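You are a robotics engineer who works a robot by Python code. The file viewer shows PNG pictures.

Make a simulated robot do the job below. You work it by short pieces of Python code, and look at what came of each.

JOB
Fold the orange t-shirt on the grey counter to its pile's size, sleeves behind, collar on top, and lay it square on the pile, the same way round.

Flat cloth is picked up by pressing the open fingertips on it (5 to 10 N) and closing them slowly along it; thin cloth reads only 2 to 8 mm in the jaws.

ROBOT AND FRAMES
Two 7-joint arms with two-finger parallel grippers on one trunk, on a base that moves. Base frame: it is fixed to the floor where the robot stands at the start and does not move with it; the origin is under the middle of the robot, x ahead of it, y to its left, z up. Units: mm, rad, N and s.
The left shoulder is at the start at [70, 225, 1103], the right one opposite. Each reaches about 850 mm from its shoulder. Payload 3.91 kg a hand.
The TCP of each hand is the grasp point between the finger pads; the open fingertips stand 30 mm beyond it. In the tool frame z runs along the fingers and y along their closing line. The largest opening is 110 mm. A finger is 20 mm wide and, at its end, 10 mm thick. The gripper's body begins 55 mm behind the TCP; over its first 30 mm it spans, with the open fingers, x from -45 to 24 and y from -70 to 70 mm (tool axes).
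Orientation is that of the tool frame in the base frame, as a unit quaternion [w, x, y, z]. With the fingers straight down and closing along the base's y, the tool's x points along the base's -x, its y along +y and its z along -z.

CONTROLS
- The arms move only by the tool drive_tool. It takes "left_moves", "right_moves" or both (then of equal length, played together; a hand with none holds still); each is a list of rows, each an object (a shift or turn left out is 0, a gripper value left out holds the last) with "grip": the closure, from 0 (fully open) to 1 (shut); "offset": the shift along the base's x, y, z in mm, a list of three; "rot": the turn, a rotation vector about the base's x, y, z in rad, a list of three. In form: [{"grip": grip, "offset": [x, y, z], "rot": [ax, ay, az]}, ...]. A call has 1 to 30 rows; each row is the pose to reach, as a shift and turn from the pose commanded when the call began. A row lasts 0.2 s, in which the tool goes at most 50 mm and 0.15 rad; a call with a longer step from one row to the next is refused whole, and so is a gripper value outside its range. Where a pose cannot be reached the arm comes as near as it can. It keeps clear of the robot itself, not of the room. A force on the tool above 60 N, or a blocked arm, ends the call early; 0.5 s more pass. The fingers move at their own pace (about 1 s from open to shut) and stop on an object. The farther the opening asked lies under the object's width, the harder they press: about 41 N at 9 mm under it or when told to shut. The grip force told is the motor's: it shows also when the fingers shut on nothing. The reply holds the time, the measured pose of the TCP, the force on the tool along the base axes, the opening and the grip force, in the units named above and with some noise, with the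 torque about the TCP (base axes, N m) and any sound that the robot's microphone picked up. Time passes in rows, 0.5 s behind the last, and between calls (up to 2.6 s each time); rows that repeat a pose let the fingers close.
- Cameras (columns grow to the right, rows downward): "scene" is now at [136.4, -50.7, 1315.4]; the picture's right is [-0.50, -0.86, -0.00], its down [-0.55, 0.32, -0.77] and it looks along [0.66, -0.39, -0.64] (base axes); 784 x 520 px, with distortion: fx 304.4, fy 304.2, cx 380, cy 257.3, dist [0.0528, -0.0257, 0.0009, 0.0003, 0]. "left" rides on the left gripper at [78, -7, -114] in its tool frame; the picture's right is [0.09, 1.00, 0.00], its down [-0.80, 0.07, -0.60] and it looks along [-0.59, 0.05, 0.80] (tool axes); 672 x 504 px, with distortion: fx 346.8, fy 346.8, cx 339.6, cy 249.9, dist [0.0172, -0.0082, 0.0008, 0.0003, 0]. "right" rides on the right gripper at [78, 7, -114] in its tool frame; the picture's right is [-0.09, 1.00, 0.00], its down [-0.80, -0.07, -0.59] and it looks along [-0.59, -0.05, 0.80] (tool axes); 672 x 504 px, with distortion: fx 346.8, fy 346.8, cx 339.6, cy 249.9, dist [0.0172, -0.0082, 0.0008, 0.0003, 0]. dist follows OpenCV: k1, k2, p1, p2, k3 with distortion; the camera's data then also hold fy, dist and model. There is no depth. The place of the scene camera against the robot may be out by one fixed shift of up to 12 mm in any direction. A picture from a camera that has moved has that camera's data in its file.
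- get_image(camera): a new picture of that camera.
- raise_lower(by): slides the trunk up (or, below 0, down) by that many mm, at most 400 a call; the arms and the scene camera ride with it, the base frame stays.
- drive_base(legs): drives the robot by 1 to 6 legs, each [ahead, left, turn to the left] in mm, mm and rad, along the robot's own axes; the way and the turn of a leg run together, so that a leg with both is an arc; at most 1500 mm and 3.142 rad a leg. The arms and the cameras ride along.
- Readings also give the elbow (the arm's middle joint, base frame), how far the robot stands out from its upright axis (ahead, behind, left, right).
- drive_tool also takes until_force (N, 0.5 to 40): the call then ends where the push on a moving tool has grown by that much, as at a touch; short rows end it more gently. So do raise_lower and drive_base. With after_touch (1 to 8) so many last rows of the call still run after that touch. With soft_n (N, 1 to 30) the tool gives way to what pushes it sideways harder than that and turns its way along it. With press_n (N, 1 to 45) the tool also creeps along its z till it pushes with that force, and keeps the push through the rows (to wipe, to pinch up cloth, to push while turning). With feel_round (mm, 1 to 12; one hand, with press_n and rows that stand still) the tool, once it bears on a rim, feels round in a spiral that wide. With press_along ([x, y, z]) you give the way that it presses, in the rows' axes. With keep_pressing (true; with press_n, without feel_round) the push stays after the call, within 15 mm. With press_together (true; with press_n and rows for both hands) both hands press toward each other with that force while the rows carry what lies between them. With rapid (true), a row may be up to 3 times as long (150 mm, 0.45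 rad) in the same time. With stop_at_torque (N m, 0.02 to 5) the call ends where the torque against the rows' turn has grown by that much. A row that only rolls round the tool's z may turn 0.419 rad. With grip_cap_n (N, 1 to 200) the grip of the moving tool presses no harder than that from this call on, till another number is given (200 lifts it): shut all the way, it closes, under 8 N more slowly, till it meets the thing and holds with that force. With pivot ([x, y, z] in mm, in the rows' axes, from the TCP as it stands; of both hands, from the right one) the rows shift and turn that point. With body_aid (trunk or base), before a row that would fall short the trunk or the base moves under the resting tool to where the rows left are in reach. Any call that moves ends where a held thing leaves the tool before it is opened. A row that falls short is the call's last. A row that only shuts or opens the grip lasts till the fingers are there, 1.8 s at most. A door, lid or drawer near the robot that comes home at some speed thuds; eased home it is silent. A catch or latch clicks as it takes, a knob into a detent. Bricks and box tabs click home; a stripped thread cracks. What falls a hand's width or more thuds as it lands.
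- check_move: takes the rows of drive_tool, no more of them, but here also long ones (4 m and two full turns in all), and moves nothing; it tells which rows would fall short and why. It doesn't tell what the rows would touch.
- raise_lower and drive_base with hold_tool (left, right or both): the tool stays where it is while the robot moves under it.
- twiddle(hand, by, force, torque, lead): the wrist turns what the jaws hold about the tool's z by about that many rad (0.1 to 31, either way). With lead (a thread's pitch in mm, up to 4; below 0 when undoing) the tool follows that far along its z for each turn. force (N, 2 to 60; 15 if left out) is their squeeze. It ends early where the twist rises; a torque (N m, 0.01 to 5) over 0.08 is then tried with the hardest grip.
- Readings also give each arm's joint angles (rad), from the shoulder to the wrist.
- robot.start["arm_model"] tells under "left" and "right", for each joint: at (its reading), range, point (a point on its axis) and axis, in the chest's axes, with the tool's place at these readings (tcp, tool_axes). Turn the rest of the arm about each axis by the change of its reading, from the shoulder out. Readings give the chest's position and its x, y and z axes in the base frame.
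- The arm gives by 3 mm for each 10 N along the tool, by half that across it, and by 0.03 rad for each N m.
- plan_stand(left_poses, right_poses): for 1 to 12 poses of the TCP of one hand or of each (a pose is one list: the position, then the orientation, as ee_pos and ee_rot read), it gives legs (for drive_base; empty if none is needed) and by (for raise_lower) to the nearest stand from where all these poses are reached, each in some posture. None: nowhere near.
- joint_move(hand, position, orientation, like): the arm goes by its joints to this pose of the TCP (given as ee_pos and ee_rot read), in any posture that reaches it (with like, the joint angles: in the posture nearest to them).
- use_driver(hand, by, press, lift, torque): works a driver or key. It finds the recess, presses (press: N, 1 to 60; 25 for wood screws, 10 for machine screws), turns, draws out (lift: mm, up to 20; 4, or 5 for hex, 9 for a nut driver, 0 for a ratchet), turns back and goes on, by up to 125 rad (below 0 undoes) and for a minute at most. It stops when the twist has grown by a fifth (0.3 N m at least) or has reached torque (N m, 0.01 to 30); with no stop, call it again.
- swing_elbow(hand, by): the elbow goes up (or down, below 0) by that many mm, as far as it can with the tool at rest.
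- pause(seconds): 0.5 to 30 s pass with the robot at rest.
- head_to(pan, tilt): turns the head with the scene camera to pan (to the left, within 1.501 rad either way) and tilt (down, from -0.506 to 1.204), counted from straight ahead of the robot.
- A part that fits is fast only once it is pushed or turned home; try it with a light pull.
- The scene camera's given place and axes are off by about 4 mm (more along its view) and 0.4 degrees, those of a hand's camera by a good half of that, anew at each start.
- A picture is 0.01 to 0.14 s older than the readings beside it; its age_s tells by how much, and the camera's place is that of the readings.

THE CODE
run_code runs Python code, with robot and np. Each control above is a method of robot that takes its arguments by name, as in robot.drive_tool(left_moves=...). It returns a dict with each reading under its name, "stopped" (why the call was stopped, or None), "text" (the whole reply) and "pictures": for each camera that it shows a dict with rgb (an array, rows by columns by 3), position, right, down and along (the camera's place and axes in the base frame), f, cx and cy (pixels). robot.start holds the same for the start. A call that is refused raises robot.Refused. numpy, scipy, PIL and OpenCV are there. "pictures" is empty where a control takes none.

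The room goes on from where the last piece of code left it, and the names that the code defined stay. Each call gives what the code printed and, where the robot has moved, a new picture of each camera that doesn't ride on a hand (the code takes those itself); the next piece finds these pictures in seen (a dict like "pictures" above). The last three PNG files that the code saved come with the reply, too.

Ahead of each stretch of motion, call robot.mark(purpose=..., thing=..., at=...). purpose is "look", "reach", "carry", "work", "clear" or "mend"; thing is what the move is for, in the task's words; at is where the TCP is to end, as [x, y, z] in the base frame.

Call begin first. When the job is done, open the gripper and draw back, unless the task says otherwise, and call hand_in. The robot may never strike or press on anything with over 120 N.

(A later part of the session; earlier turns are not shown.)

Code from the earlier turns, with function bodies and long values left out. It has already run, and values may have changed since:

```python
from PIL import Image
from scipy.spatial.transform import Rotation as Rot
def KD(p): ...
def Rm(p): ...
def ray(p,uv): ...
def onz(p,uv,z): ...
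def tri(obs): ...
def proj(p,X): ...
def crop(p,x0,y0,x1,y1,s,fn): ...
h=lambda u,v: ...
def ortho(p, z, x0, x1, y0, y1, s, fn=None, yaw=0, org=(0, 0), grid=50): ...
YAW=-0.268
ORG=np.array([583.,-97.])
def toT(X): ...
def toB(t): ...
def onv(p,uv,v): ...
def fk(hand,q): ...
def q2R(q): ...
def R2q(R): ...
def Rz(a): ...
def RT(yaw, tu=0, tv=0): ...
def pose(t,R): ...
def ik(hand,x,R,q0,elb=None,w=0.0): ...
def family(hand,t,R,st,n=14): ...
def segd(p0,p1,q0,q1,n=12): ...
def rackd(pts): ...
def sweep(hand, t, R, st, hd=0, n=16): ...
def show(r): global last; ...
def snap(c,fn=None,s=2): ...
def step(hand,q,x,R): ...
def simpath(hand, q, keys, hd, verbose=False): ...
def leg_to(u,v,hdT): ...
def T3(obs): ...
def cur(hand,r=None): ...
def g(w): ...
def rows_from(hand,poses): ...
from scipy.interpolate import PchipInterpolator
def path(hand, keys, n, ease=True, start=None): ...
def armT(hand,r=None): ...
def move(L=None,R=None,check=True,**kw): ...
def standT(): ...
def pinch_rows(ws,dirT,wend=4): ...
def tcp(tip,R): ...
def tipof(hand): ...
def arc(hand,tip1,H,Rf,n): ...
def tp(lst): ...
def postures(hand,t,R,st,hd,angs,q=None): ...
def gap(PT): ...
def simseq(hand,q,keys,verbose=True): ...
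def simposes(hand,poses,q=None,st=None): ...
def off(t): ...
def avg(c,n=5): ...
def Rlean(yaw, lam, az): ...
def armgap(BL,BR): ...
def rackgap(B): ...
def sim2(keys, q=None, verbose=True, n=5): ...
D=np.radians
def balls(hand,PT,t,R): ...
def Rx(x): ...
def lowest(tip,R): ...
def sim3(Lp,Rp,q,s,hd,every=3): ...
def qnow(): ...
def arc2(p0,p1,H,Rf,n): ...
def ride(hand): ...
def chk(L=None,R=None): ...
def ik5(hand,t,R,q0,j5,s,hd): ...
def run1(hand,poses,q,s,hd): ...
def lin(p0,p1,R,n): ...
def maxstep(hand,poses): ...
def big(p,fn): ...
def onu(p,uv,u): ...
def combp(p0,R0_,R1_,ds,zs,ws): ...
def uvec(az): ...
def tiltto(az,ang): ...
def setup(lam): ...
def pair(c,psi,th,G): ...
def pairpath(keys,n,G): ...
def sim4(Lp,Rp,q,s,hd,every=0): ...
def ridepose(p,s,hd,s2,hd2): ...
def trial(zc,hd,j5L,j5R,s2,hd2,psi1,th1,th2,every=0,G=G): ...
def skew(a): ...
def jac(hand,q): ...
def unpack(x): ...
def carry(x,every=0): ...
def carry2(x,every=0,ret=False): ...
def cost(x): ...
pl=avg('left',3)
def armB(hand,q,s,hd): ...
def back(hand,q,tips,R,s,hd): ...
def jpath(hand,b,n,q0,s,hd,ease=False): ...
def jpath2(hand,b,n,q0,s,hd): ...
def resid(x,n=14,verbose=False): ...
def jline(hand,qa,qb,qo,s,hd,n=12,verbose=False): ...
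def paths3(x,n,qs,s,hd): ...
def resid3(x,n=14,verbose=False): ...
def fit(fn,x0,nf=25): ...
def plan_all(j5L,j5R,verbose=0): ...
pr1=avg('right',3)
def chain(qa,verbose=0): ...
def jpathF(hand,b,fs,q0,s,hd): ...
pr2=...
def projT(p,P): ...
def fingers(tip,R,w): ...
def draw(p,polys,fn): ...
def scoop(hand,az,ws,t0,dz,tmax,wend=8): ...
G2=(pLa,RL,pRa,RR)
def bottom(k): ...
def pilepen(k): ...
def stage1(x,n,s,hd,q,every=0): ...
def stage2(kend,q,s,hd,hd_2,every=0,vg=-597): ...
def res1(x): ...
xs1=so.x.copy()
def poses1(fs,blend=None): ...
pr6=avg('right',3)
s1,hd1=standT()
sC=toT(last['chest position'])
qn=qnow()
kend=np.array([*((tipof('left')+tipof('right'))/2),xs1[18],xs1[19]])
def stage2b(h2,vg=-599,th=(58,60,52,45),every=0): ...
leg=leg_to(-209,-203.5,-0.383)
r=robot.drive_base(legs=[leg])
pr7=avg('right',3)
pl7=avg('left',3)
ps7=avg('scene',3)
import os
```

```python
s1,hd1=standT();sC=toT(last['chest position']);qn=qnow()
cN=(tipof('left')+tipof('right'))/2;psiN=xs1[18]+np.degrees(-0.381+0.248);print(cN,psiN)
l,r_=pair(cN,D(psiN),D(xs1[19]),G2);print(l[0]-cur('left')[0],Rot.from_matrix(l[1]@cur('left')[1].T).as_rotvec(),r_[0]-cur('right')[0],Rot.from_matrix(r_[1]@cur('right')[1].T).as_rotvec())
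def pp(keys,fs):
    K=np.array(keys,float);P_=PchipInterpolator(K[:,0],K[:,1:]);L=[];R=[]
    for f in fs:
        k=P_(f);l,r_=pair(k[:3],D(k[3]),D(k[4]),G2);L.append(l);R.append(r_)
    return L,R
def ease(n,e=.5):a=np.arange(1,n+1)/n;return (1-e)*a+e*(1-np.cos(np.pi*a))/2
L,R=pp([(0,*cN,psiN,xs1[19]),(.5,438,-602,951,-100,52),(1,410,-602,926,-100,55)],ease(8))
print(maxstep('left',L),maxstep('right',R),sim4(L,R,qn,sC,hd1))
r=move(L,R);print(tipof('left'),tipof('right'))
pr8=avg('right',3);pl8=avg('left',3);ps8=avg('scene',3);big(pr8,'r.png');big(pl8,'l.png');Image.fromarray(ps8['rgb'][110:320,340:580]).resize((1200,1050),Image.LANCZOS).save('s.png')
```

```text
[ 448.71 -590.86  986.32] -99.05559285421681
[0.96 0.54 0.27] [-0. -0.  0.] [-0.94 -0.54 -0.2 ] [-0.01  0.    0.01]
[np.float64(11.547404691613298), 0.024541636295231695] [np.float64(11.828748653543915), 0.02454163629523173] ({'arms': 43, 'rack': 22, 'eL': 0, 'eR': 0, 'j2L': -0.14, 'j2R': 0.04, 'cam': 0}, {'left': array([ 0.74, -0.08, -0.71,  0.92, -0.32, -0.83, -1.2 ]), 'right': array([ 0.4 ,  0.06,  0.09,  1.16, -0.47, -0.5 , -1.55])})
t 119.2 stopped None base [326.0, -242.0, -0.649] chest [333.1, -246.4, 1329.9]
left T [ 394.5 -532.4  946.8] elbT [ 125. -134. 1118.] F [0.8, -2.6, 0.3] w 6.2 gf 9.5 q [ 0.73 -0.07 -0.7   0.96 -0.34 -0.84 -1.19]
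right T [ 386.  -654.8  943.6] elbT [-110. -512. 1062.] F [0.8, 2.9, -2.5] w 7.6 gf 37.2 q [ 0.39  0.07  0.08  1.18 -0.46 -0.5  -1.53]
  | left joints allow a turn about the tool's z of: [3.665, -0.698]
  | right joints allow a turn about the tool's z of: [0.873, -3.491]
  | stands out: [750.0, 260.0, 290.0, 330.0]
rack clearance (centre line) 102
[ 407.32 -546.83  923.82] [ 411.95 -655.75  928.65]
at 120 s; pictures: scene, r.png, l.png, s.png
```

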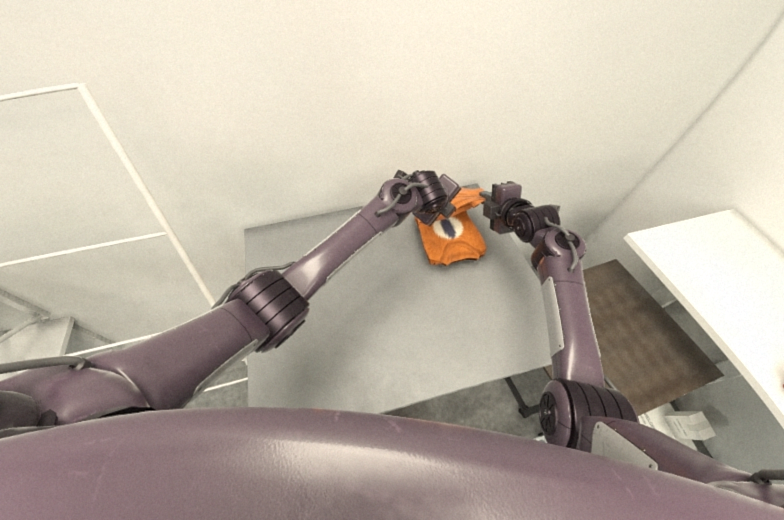

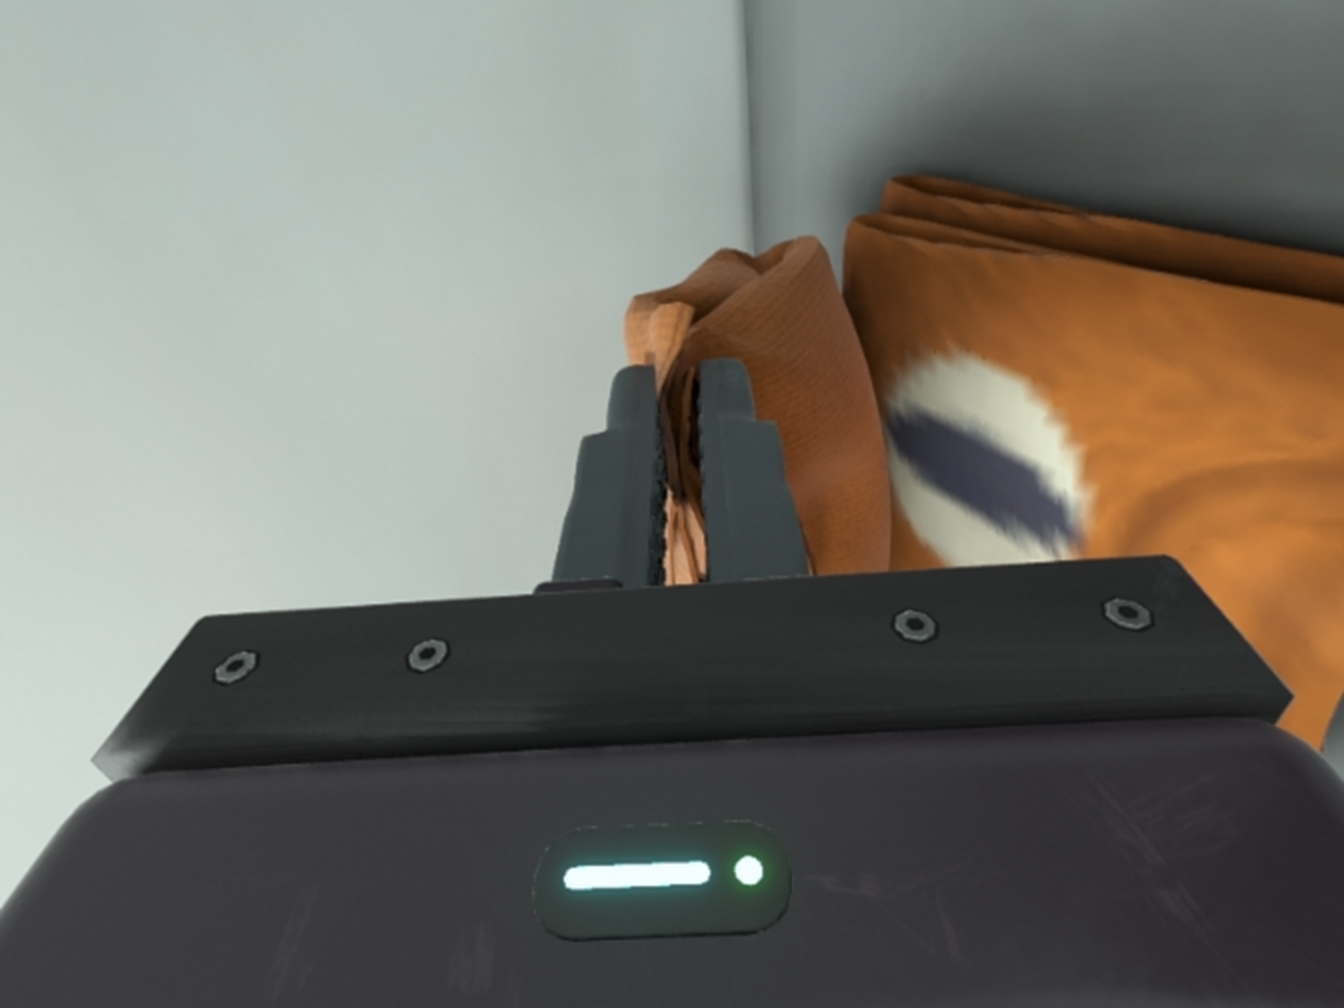

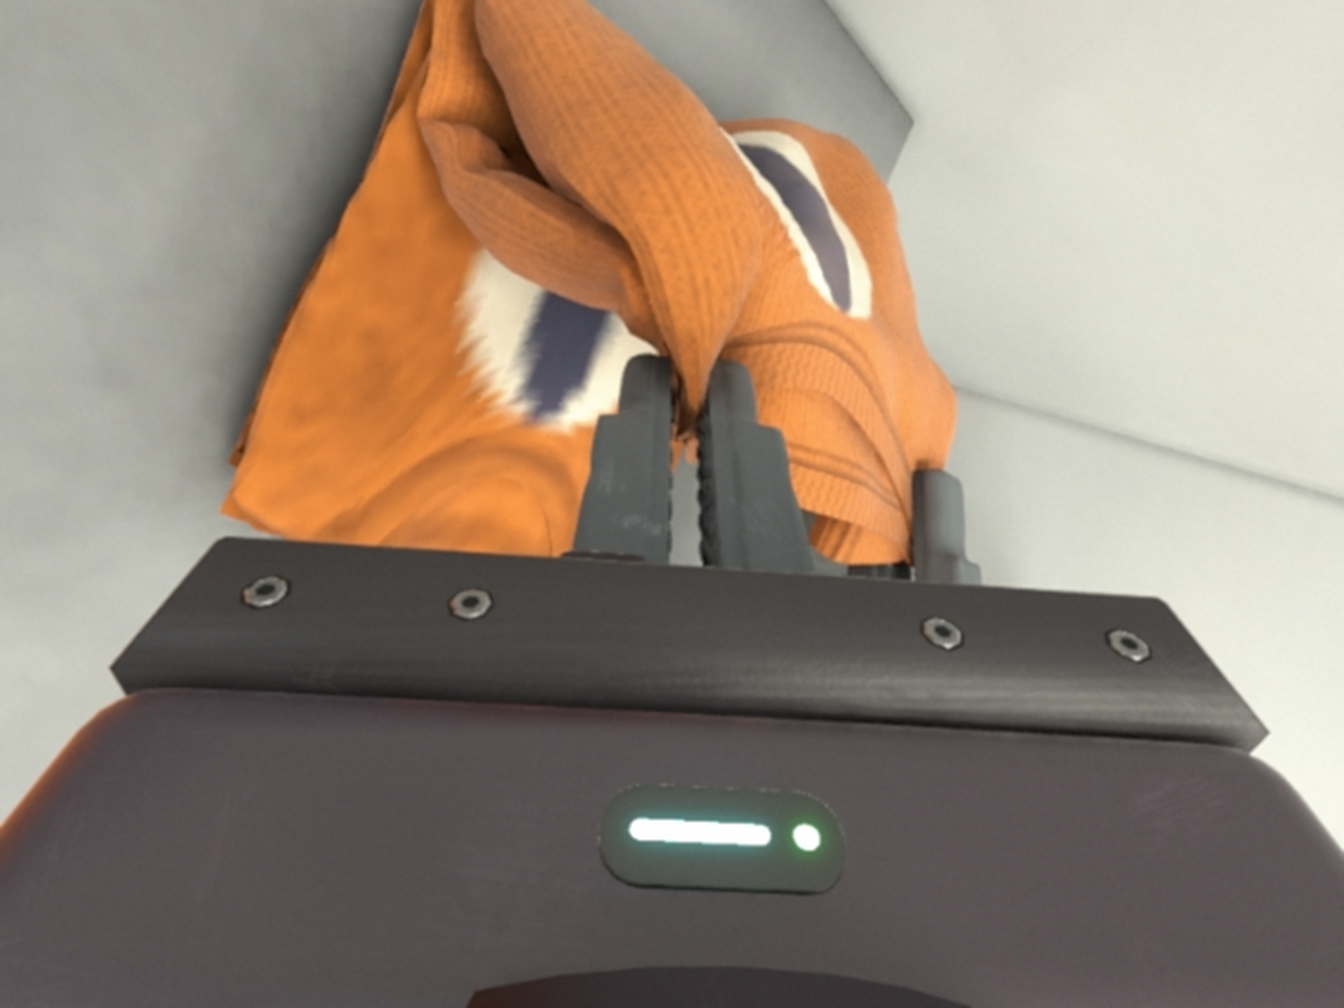

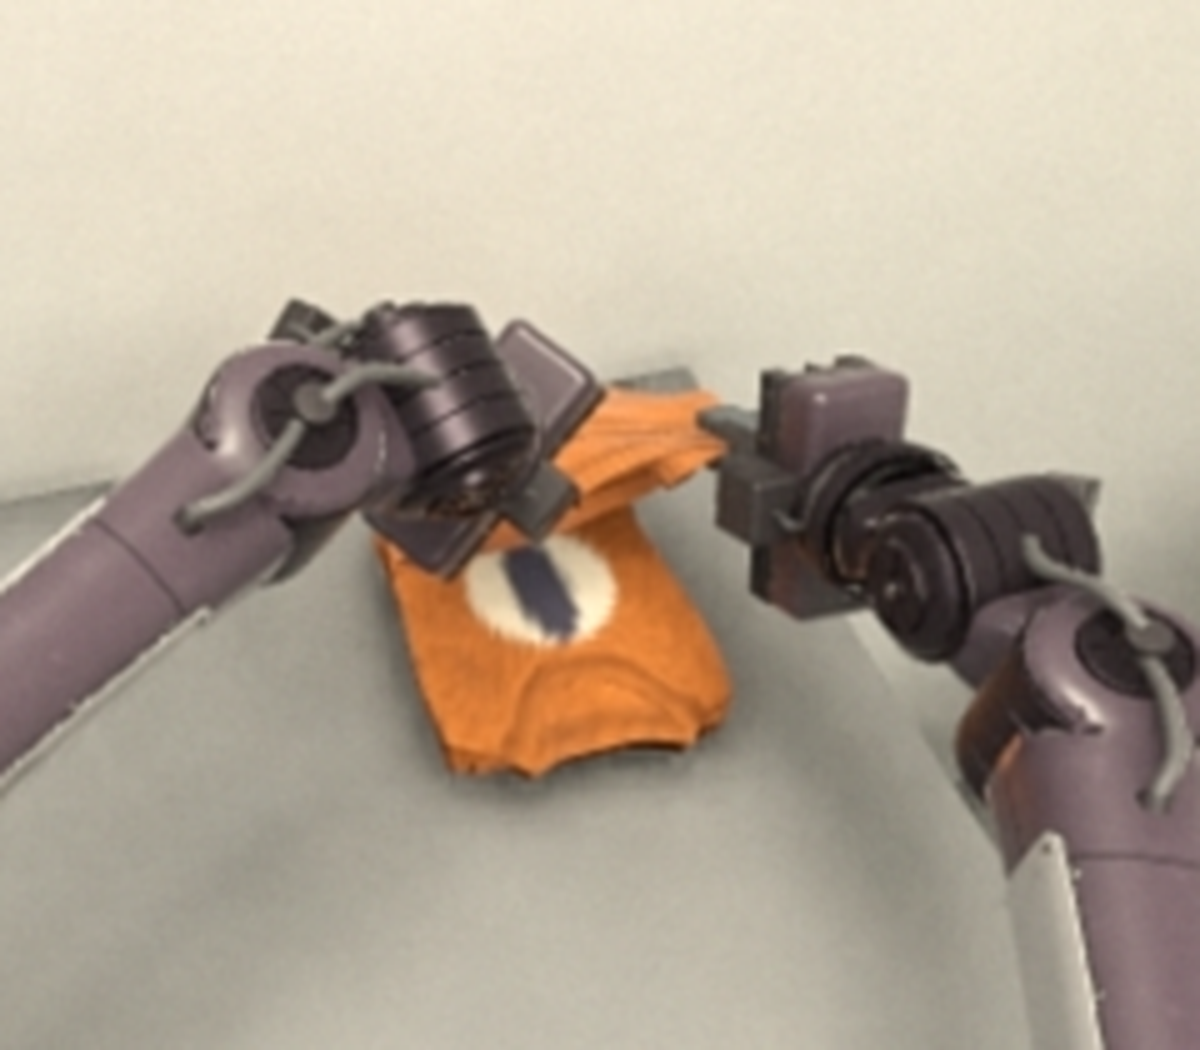

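```python
sC=toT(last['chest position']);qn=qnow();cN=np.array([410,-602,926.])
for th in(50,55,60):
    L,R=pp([(0,*cN,-100,55),(.5,374,-598,886,-99.5,(55+th)/2),(1,352,-595,832,-99,th)],ease(8))
    print(th,sim4(L,R,qn,sC,hd1),[lowest(t+30*R_[:,2],R_) for t,R_,_ in(L[-1],R[-1])])
    for t,R_,_ in(L[-1],R[-1]):
        print('  tip',(t+30*R_[:,2]).round(),'z',R_[:,2],'y',R_[:,1],'body',[(t+R_@[x,y,-55]).round().tolist() for x in(-45,24) for y in(-70,70)])
L,R=pp([(0,*cN,-100,55),(.55,378,-598.5,889,-99.5,57),(1,360,-596,852,-99,58)],ease(7))
r=move(L,R);print(tipof('left'),tipof('right'))
pr9=avg('right',3);pl9=avg('left',3);ps9=avg('scene',3);big(pr9,'r.png');big(pl9,'l.png');Image.fromarray(ps9['rgb'][140:320,360:560]).resize((1200,1080),Image.LANCZOS).save('s.png')
```

```text
50 ({'arms': 43, 'rack': 22, 'eL': 0, 'eR': 0, 'j2L': -0.1, 'j2R': 0.08, 'cam': 0}, {'left': array([ 0.62, -0.1 , -0.8 ,  0.85, -0.23, -0.72, -1.18]), 'right': array([ 0.28,  0.1 ,  0.08,  1.09, -0.47, -0.4 , -1.59])}) [69, 43]
  tip [ 349. -541.  829.] z [ 0.37 -0.47 -0.8 ] y [ 0.38 -0.71  0.59] body [[252.0, -475.0, 852.0], [306.0, -575.0, 935.0], [311.0, -439.0, 858.0], [364.0, -539.0, 941.0]]
  tip [ 355. -649.  835.] z [ 0.82 -0.01 -0.57] y [-0.57  0.01 -0.82] body [[326.0, -603.0, 941.0], [246.0, -602.0, 826.0], [325.0, -672.0, 941.0], [245.0, -671.0, 826.0]]
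55 ({'arms': 43, 'rack': 22, 'eL': 0, 'eR': 0, 'j2L': -0.08, 'j2R': 0.08, 'cam': 0}, {'left': array([ 0.6 , -0.07, -0.9 ,  0.89, -0.12, -0.7 , -1.19]), 'right': array([ 0.26,  0.1 ,  0.09,  1.07, -0.47, -0.28, -1.62])}) [60, 34]
  tip [ 349. -541.  829.] z [ 0.44 -0.47 -0.77] y [ 0.33 -0.71  0.62] body [[251.0, -475.0, 843.0], [297.0, -575.0, 930.0], [309.0, -439.0, 854.0], [354.0, -539.0, 941.0]]
  tip [ 355. -649.  835.] z [ 0.87 -0.02 -0.5 ] y [-0.5   0.01 -0.87] body [[317.0, -603.0, 938.0], [247.0, -602.0, 817.0], [316.0, -672.0, 938.0], [246.0, -671.0, 817.0]]
60 ({'arms': 43, 'rack': 22, 'eL': 0, 'eR': 0, 'j2L': -0.07, 'j2R': 0.08, 'cam': 0}, {'left': array([ 0.6 , -0.06, -1.  ,  0.9 , -0.  , -0.68, -1.2 ]), 'right': array([ 0.25,  0.1 ,  0.11,  1.03, -0.48, -0.15, -1.64])}) [51, 25]
  tip [ 349. -541.  829.] z [ 0.51 -0.47 -0.72] y [ 0.27 -0.71  0.65] body [[250.0, -475.0, 834.0], [288.0, -575.0, 925.0], [307.0, -439.0, 850.0], [345.0, -539.0, 941.0]]
  tip [ 355. -649.  835.] z [ 0.91 -0.02 -0.42] y [-0.42  0.01 -0.91] body [[308.0, -603.0, 935.0], [249.0, -602.0, 808.0], [307.0, -672.0, 935.0], [248.0, -671.0, 808.0]]
t 121.7 stopped None base [326.0, -242.0, -0.649] chest [332.3, -246.1, 1330.3]
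left T [ 342.7 -528.2  871.3] elbT [ 101. -116. 1093.] F [-0.5, -0.6, 0.1] w 6.2 gf 9.9 q [ 0.61 -0.04 -0.94  0.97 -0.09 -0.74 -1.19]
right T [ 335.4 -649.3  869.5] elbT [-150. -505. 1046.] F [0.4, 1.5, -0.6] w 7.6 gf 37.3 q [ 0.25  0.09  0.1   1.12 -0.48 -0.27 -1.61]
  | left joints allow a turn about the tool's z of: [3.665, -0.524]
  | right joints allow a turn about the tool's z of: [1.047, -3.316]
  | stands out: [700.0, 260.0, 290.0, 350.0]
rack clearance (centre line) 102
[ 357.13 -542.31  849.1 ] [ 362.15 -649.64  855.93]
at 122 s; pictures: scene, r.png, l.png, s.png
```

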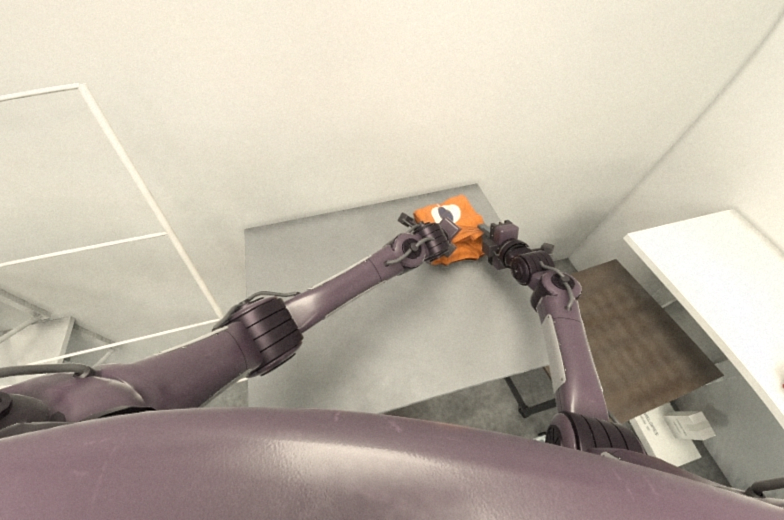

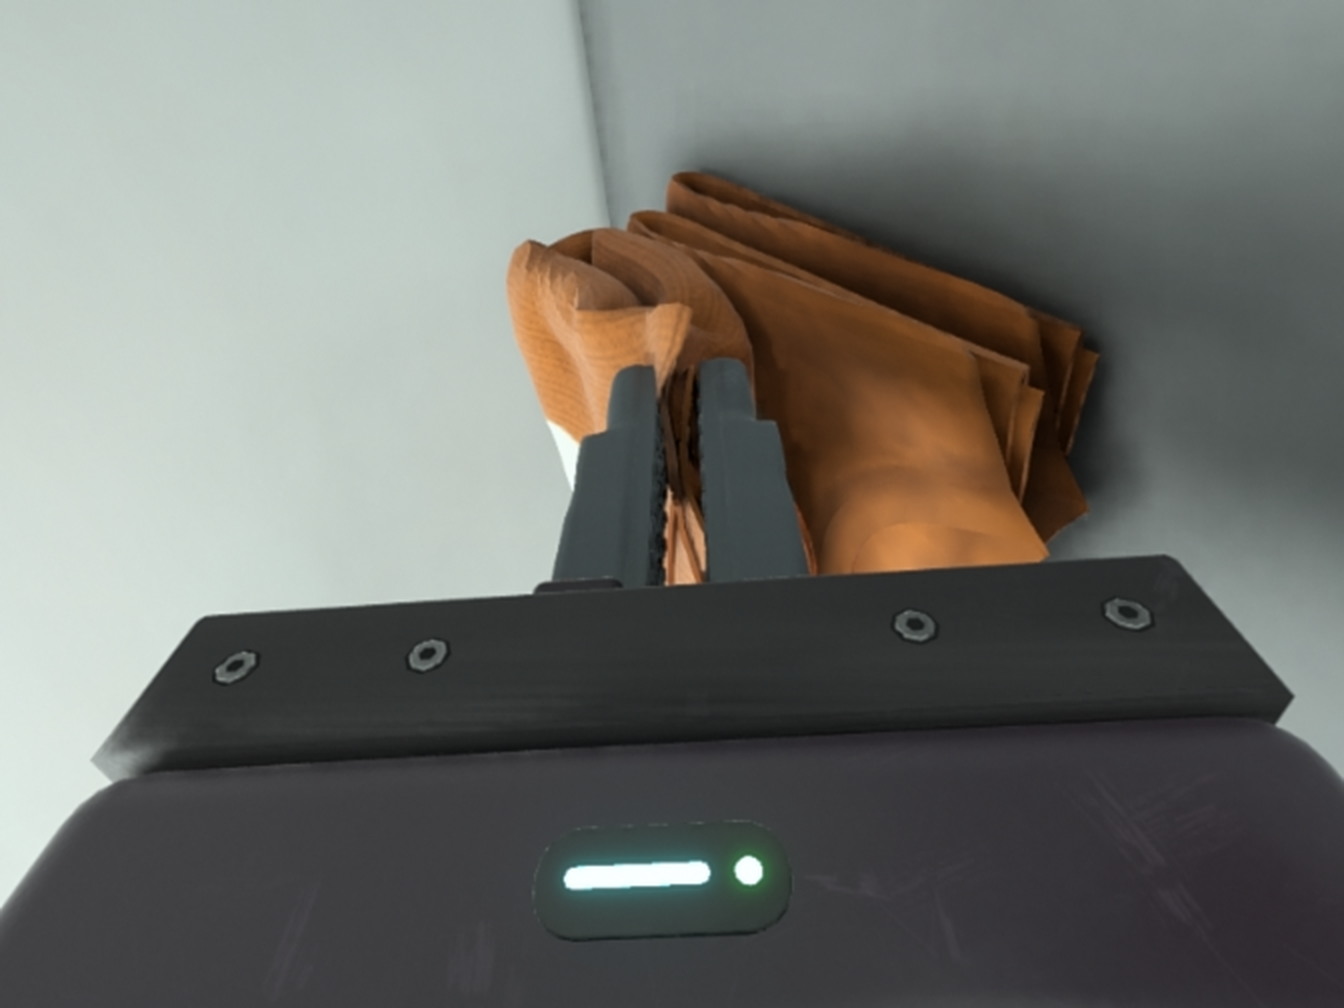

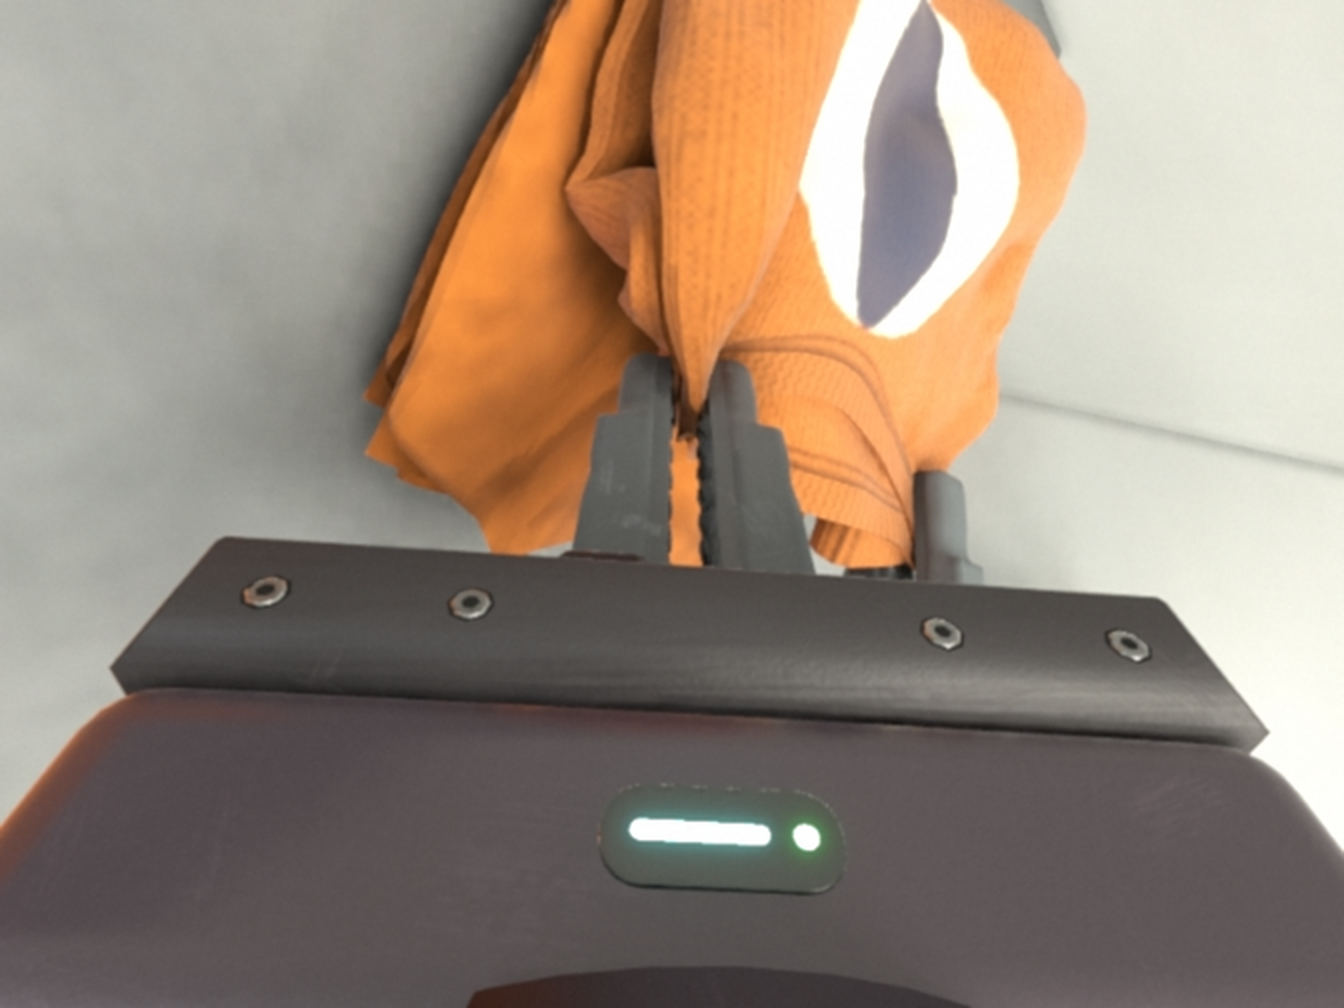

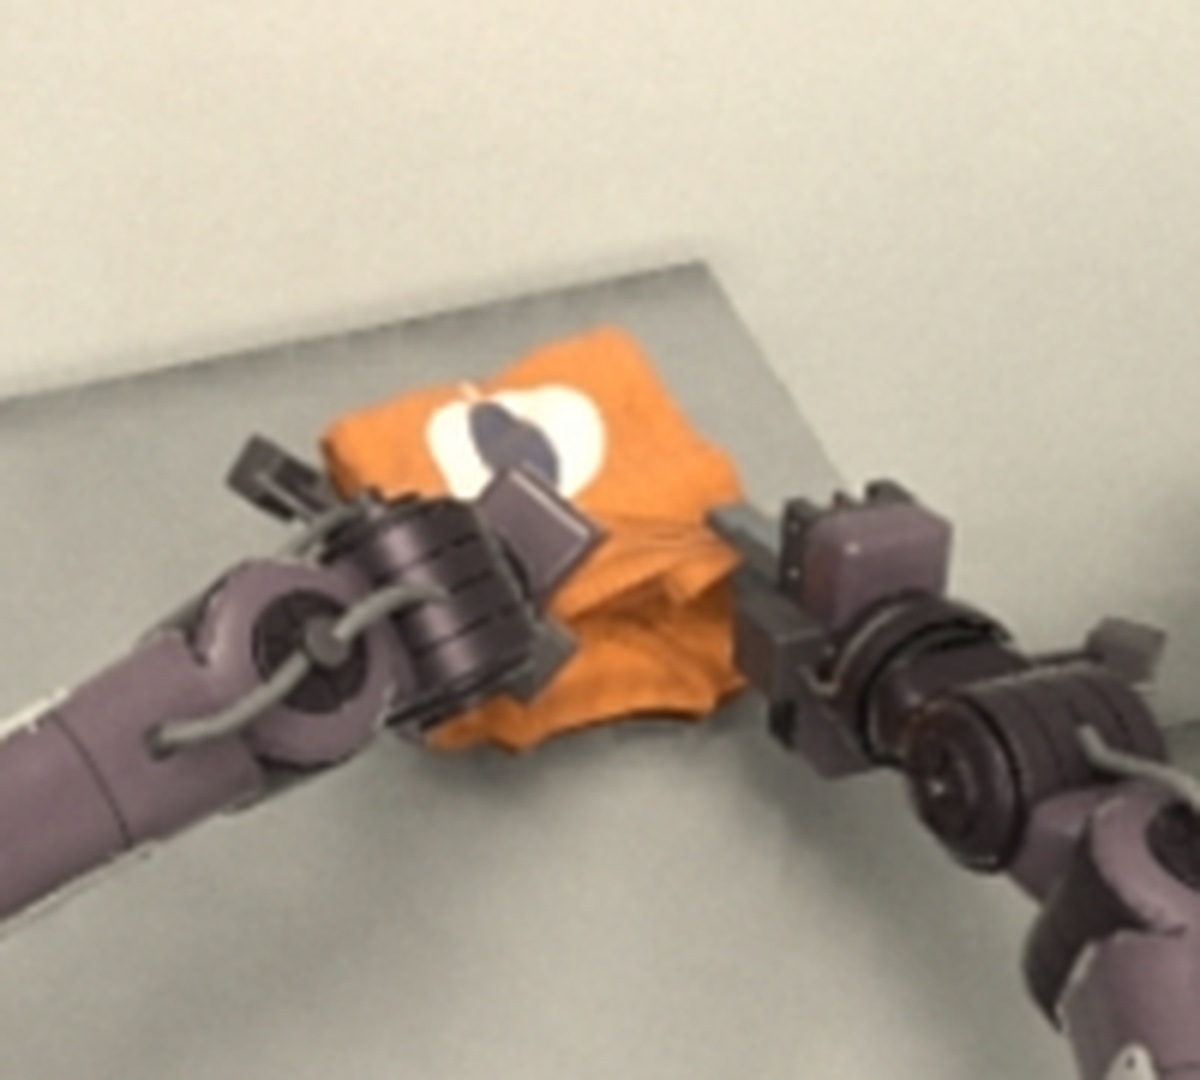

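```python
sp=lambda x,y:(360+x/6-.5,140+y/6-.5)
print('right top fold corner',T3([(pr9,h(528,243)),(ps9,sp(615,330))]),T3([(pr9,h(528,243)),(pl9,h(1070,70))]))
for z in(820,830,840,850):print(z,toT(onz(ps9,sp(323,440),z)).round(),toT(onz(ps9,sp(465,385),z)).round(),'Rlow',toT(onz(pr9,h(605,230),z)).round())
print('right shoulder',T3([(pr9,h(688,308)),(ps9,sp(738,475))]))
print('print tip',T3([(pl9,h(866,325)),(ps9,sp(555,490))]),'print top',T3([(pl9,h(928,0)),(ps9,sp(478,402))]))
for z in(815,825,835):print(z,'left bottom edge',[toT(onz(pl9,h(*p),z)).round().tolist() for p in((567,188),(590,120),(625,0))],'top edge',[toT(onz(pl9,h(*p),z+20)).round().tolist() for p in((662,200),(652,100),(660,0))])
ims=[]
for p,z in((pl9,835),(ps9,840)):
    ortho(p,z,270,560,-720,-450,2.5,'t.png',yaw=YAW,org=ORG,grid=50);ims.append(np.array(Image.open('t.png')))
os.remove('t.png');Image.fromarray(np.hstack(ims)).save('o.png')
```

```text
right top fold corner (array([ 500.2, -658.5,  852.5]), [2.4, 2.4]) (array([ 508.1, -654.7,  848.7]), [0.0, 0.0])
820 [ 498. -509.  820.] [ 515. -591.  820.] Rlow [ 498. -656.  820.]
830 [ 490. -505.  830.] [ 506. -586.  830.] Rlow [ 470. -663.  830.]
840 [ 482. -501.  840.] [ 498. -581.  840.] Rlow [ 442. -670.  840.]
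850 [ 473. -497.  850.] [ 489. -577.  850.] Rlow [ 414. -678.  850.]
right shoulder (array([ 388.1, -669.1,  850.8]), [11.4, 11.4])
print tip (array([ 397. , -582.3,  865.9]), [4.8, 4.8]) print top (array([ 482.7, -582.9,  841.2]), [1.2, 1.2])
815 left bottom edge [[395.0, -516.0, 815.0], [411.0, -516.0, 815.0], [437.0, -514.0, 815.0]] top edge [[398.0, -528.0, 835.0], [414.0, -517.0, 835.0], [431.0, -510.0, 835.0]]
825 left bottom edge [[392.0, -511.0, 825.0], [407.0, -510.0, 825.0], [431.0, -509.0, 825.0]] top edge [[395.0, -521.0, 845.0], [409.0, -510.0, 845.0], [425.0, -504.0, 845.0]]
835 left bottom edge [[389.0, -505.0, 835.0], [403.0, -505.0, 835.0], [426.0, -503.0, 835.0]] top edge [[391.0, -513.0, 855.0], [405.0, -504.0, 855.0], [419.0, -498.0, 855.0]]
at 122 s; pictures: o.png
```

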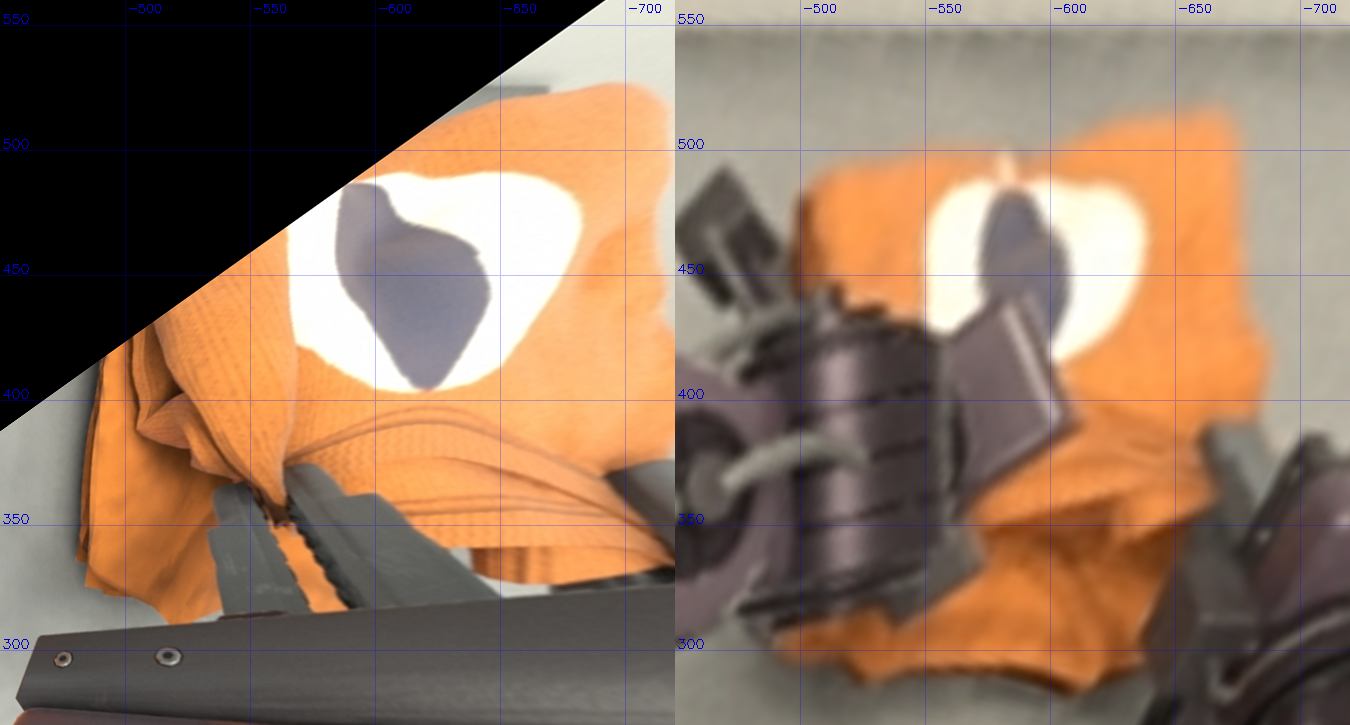

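```python
tL,tR=tipof('left'),tipof('right');RLc,RRc=cur('left')[1],cur('right')[1]
eL=np.array([346,-538.5,829.]);eR=np.array([346,-647,833.])
fs=ease(5);M=lambda f:Rz(D(-2)*f)
L=[(tcp(tL+(eL-tL)*f,M(f)@RLc),M(f)@RLc,None) for f in fs];R=[(tcp(tR+(eR-tR)*f,M(f)@RRc),M(f)@RRc,None) for f in fs]
print(lowest(eL,L[-1][1]),lowest(eR,R[-1][1]))
r=move(L,R);print(tipof('left'),tipof('right'))
prA=avg('right',3);plA=avg('left',3);psA=avg('scene',3);big(prA,'r.png');big(plA,'l.png');Image.fromarray(psA['rgb'][140:320,360:560]).resize((1200,1080),Image.LANCZOS).save('s.png')
```

```text
55 26
t 123.1 stopped None base [326.0, -242.0, -0.649] chest [332.2, -245.8, 1330.3]
left T [ 332.1 -524.5  850.8] elbT [  97. -114. 1089.] F [0.2, -0.5, 0.8] w 6.2 gf 10.5 q [ 0.6  -0.03 -0.96  0.95 -0.08 -0.69 -1.19]
right T [ 319.4 -645.7  846.8] elbT [-161. -496. 1042.] F [0.2, 3.0, 0.8] w 7.6 gf 37.4 q [ 0.2   0.08  0.1   1.11 -0.44 -0.21 -1.63]
  | left joints allow a turn about the tool's z of: [3.665, -0.524]
  | right joints allow a turn about the tool's z of: [1.047, -3.316]
  | stands out: [690.0, 260.0, 290.0, 350.0]
rack clearance (centre line) 102
[ 346.2  -538.93  828.59] [ 346.18 -647.02  833.38]
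at 124 s; pictures: scene, r.png, l.png, s.png
```

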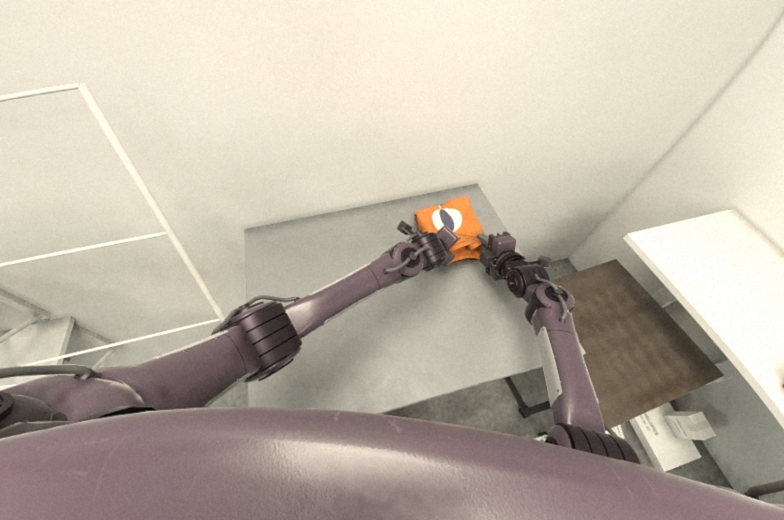

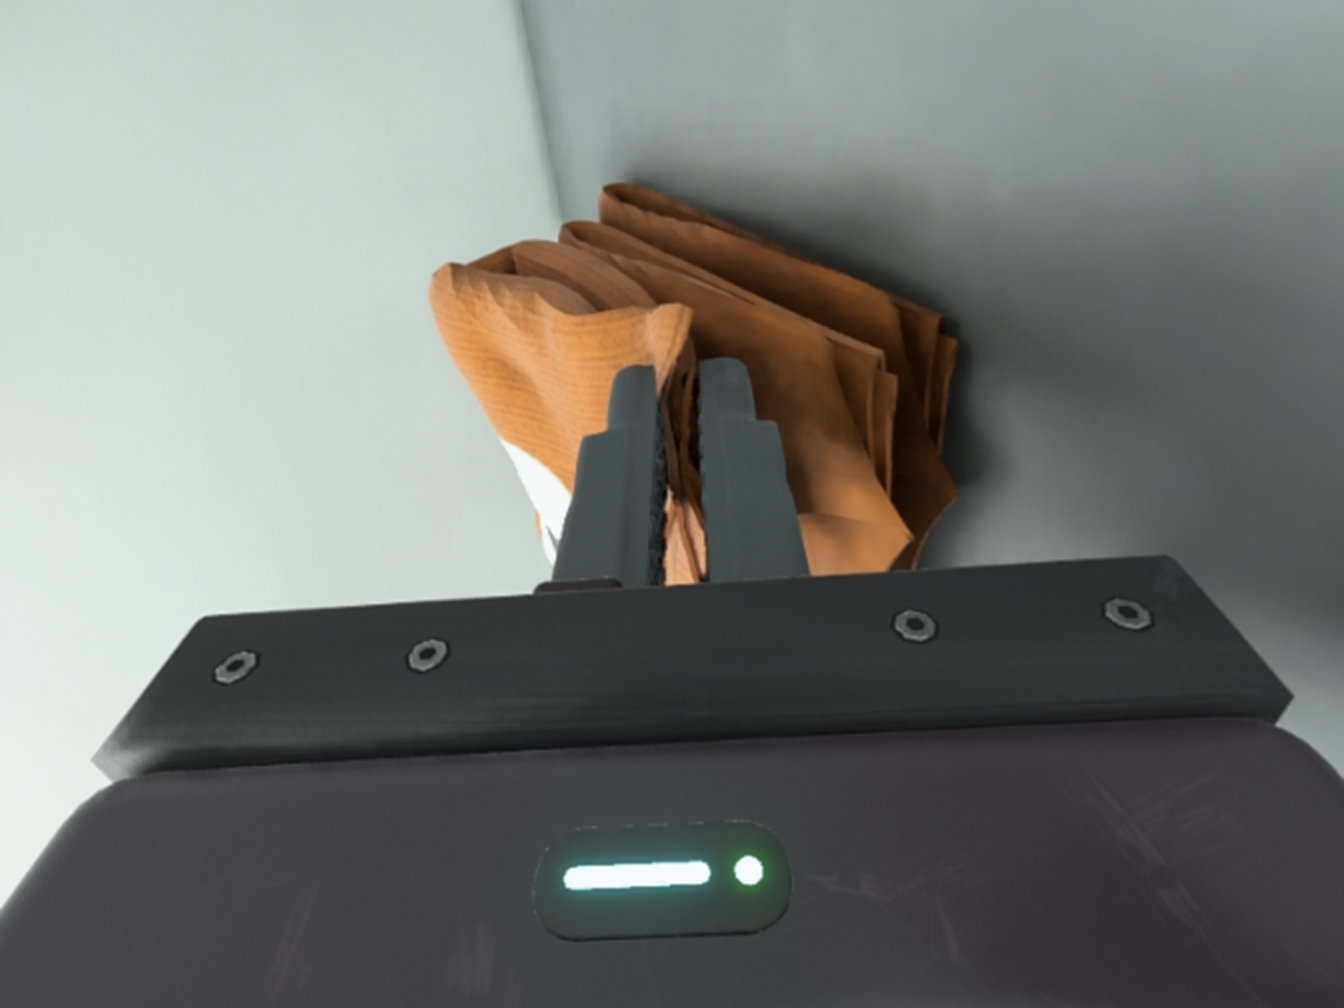

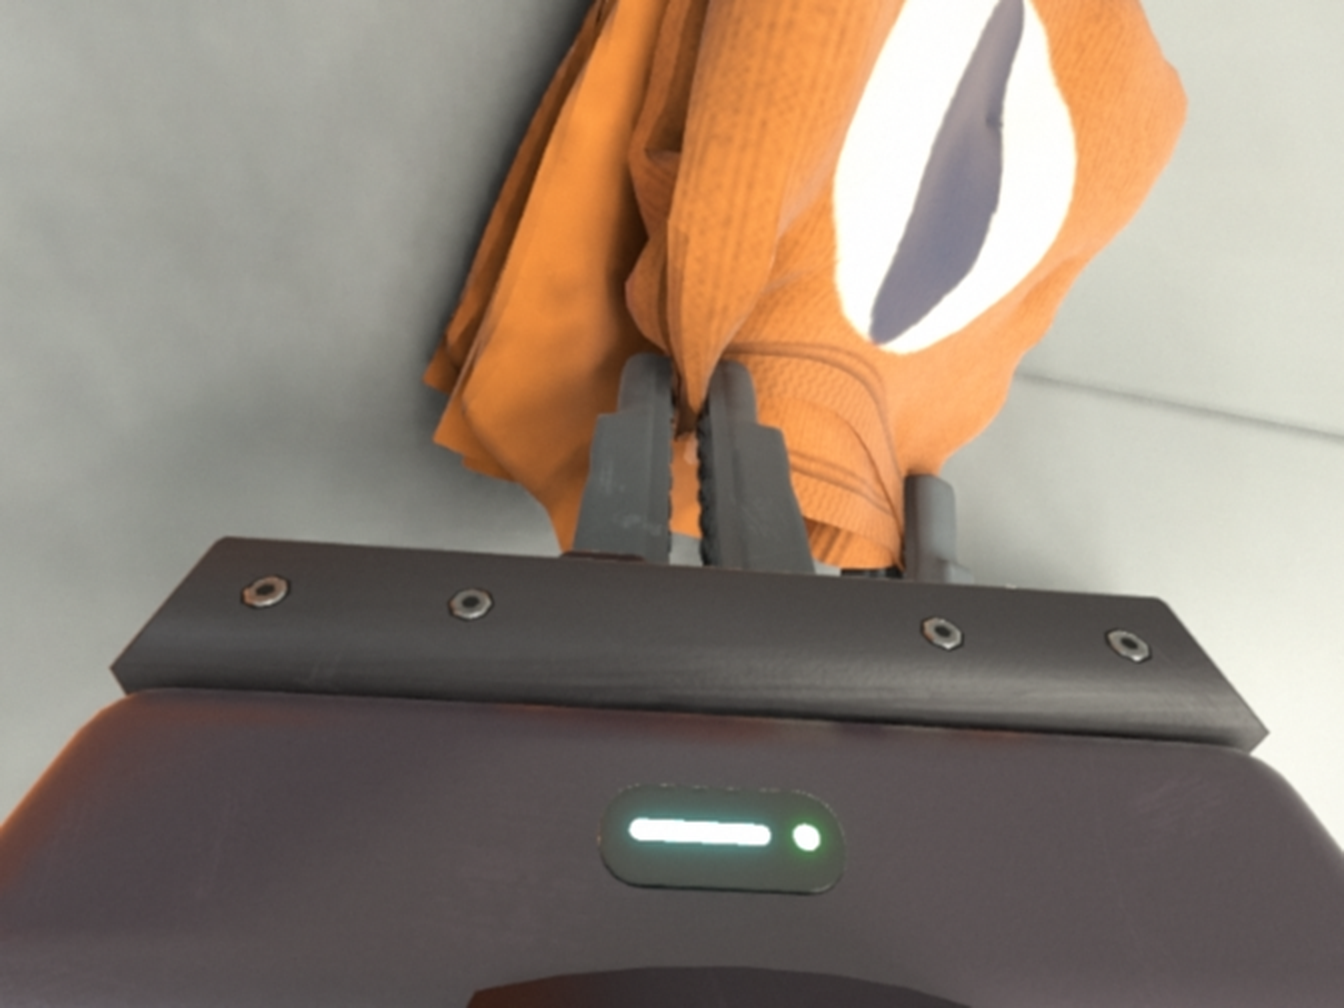

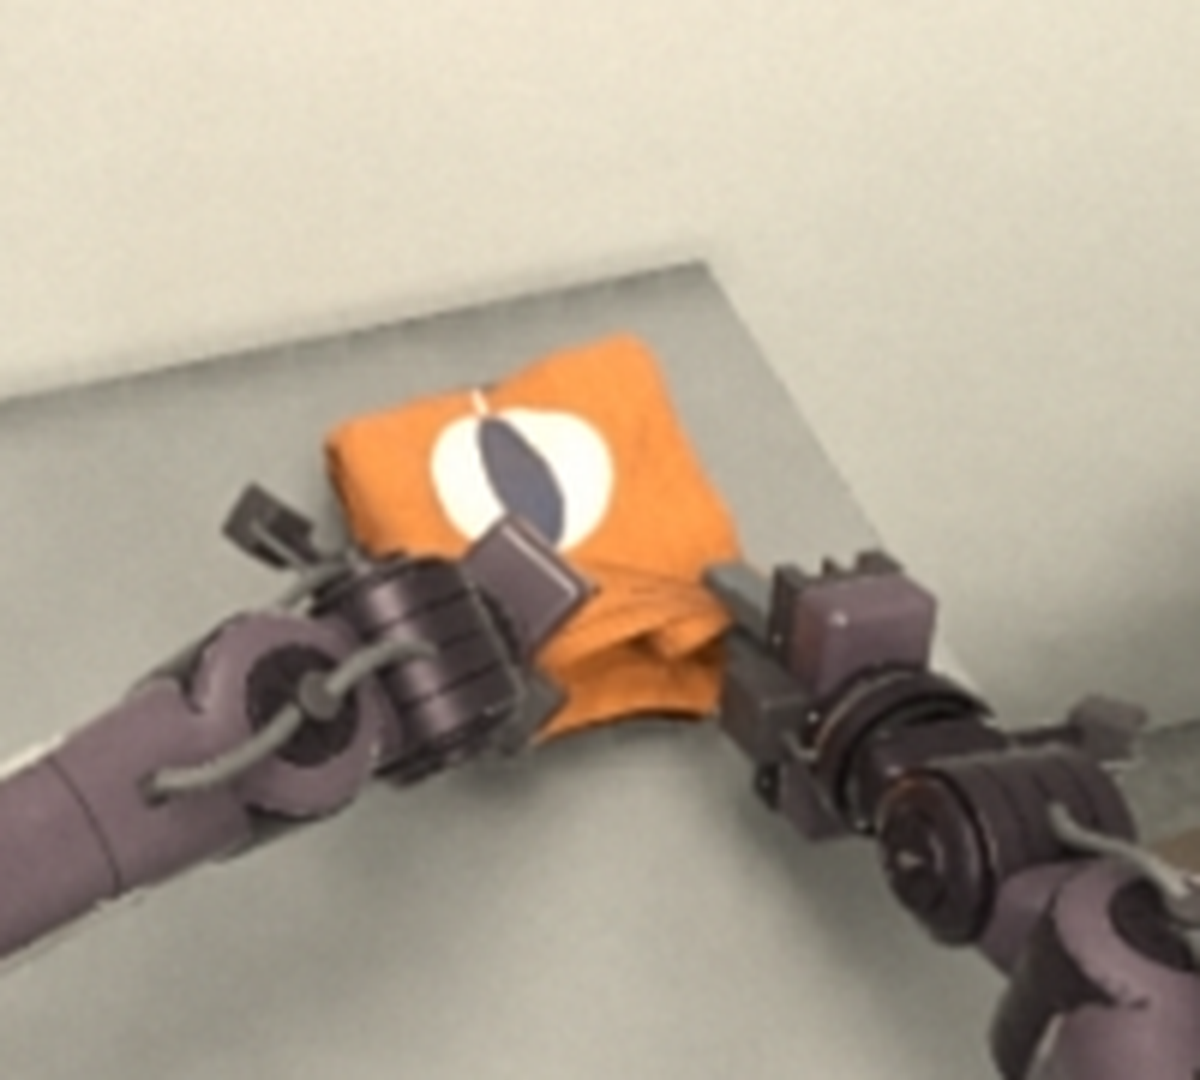

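```python
print('right top fold corner',T3([(prA,h(443,266)),(psA,sp(630,337))]),T3([(prA,h(443,266)),(plA,h(1180,75))]))
for z in(820,830,840,850):print(z,toT(onz(psA,sp(327,440),z)).round(),toT(onz(psA,sp(480,390),z)).round(),'Rlow',toT(onz(prA,h(535,240),z)).round())
print('print tip',T3([(plA,h(877,343)),(psA,sp(558,548))]),'print top',T3([(plA,h(1012,-8)),(psA,sp(485,417))]))
for z in(825,835,845,855):print(z,'hem',[toT(onz(psA,sp(*p),z)).round().tolist() for p in((560,672),(668,658),(725,630),(650,632))])
print('flap end',toT(onz(prA,h(680,495),847)))
ims=[]
for p,z in((plA,835),(psA,838)):
    ortho(p,z,270,560,-720,-450,2.5,'t.png',yaw=YAW,org=ORG,grid=50);ims.append(np.array(Image.open('t.png')))
os.remove('t.png');Image.fromarray(np.hstack(ims)).save('o.png')
```

```text
right top fold corner (array([ 486.3, -658.5,  862.2]), [1.6, 1.6]) (array([ 489.9, -656.5,  860.9]), [0.1, 0.1])
820 [ 498. -510.  820.] [ 510. -597.  820.] Rlow [ 508. -655.  820.]
830 [ 489. -507.  830.] [ 501. -592.  830.] Rlow [ 467. -663.  830.]
840 [ 481. -503.  840.] [ 493. -587.  840.] Rlow [ 426. -672.  840.]
850 [ 473. -499.  850.] [ 484. -582.  850.] Rlow [ 385. -681.  850.]
print tip (array([ 379.7, -580.7,  848.2]), [2.6, 2.6]) print top (array([ 467.5, -580.4,  846.1]), [2.1, 2.1])
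825 hem [[331.0, -567.0, 825.0], [325.0, -617.0, 825.0], [333.0, -649.0, 825.0], [341.0, -616.0, 825.0]]
835 hem [[325.0, -562.0, 835.0], [319.0, -612.0, 835.0], [327.0, -644.0, 835.0], [335.0, -610.0, 835.0]]
845 hem [[319.0, -557.0, 845.0], [314.0, -607.0, 845.0], [321.0, -638.0, 845.0], [329.0, -605.0, 845.0]]
855 hem [[313.0, -553.0, 855.0], [308.0, -601.0, 855.0], [315.0, -632.0, 855.0], [323.0, -600.0, 855.0]]
flap end [ 321.64 -640.    847.  ]
at 124 s; pictures: o.png
```

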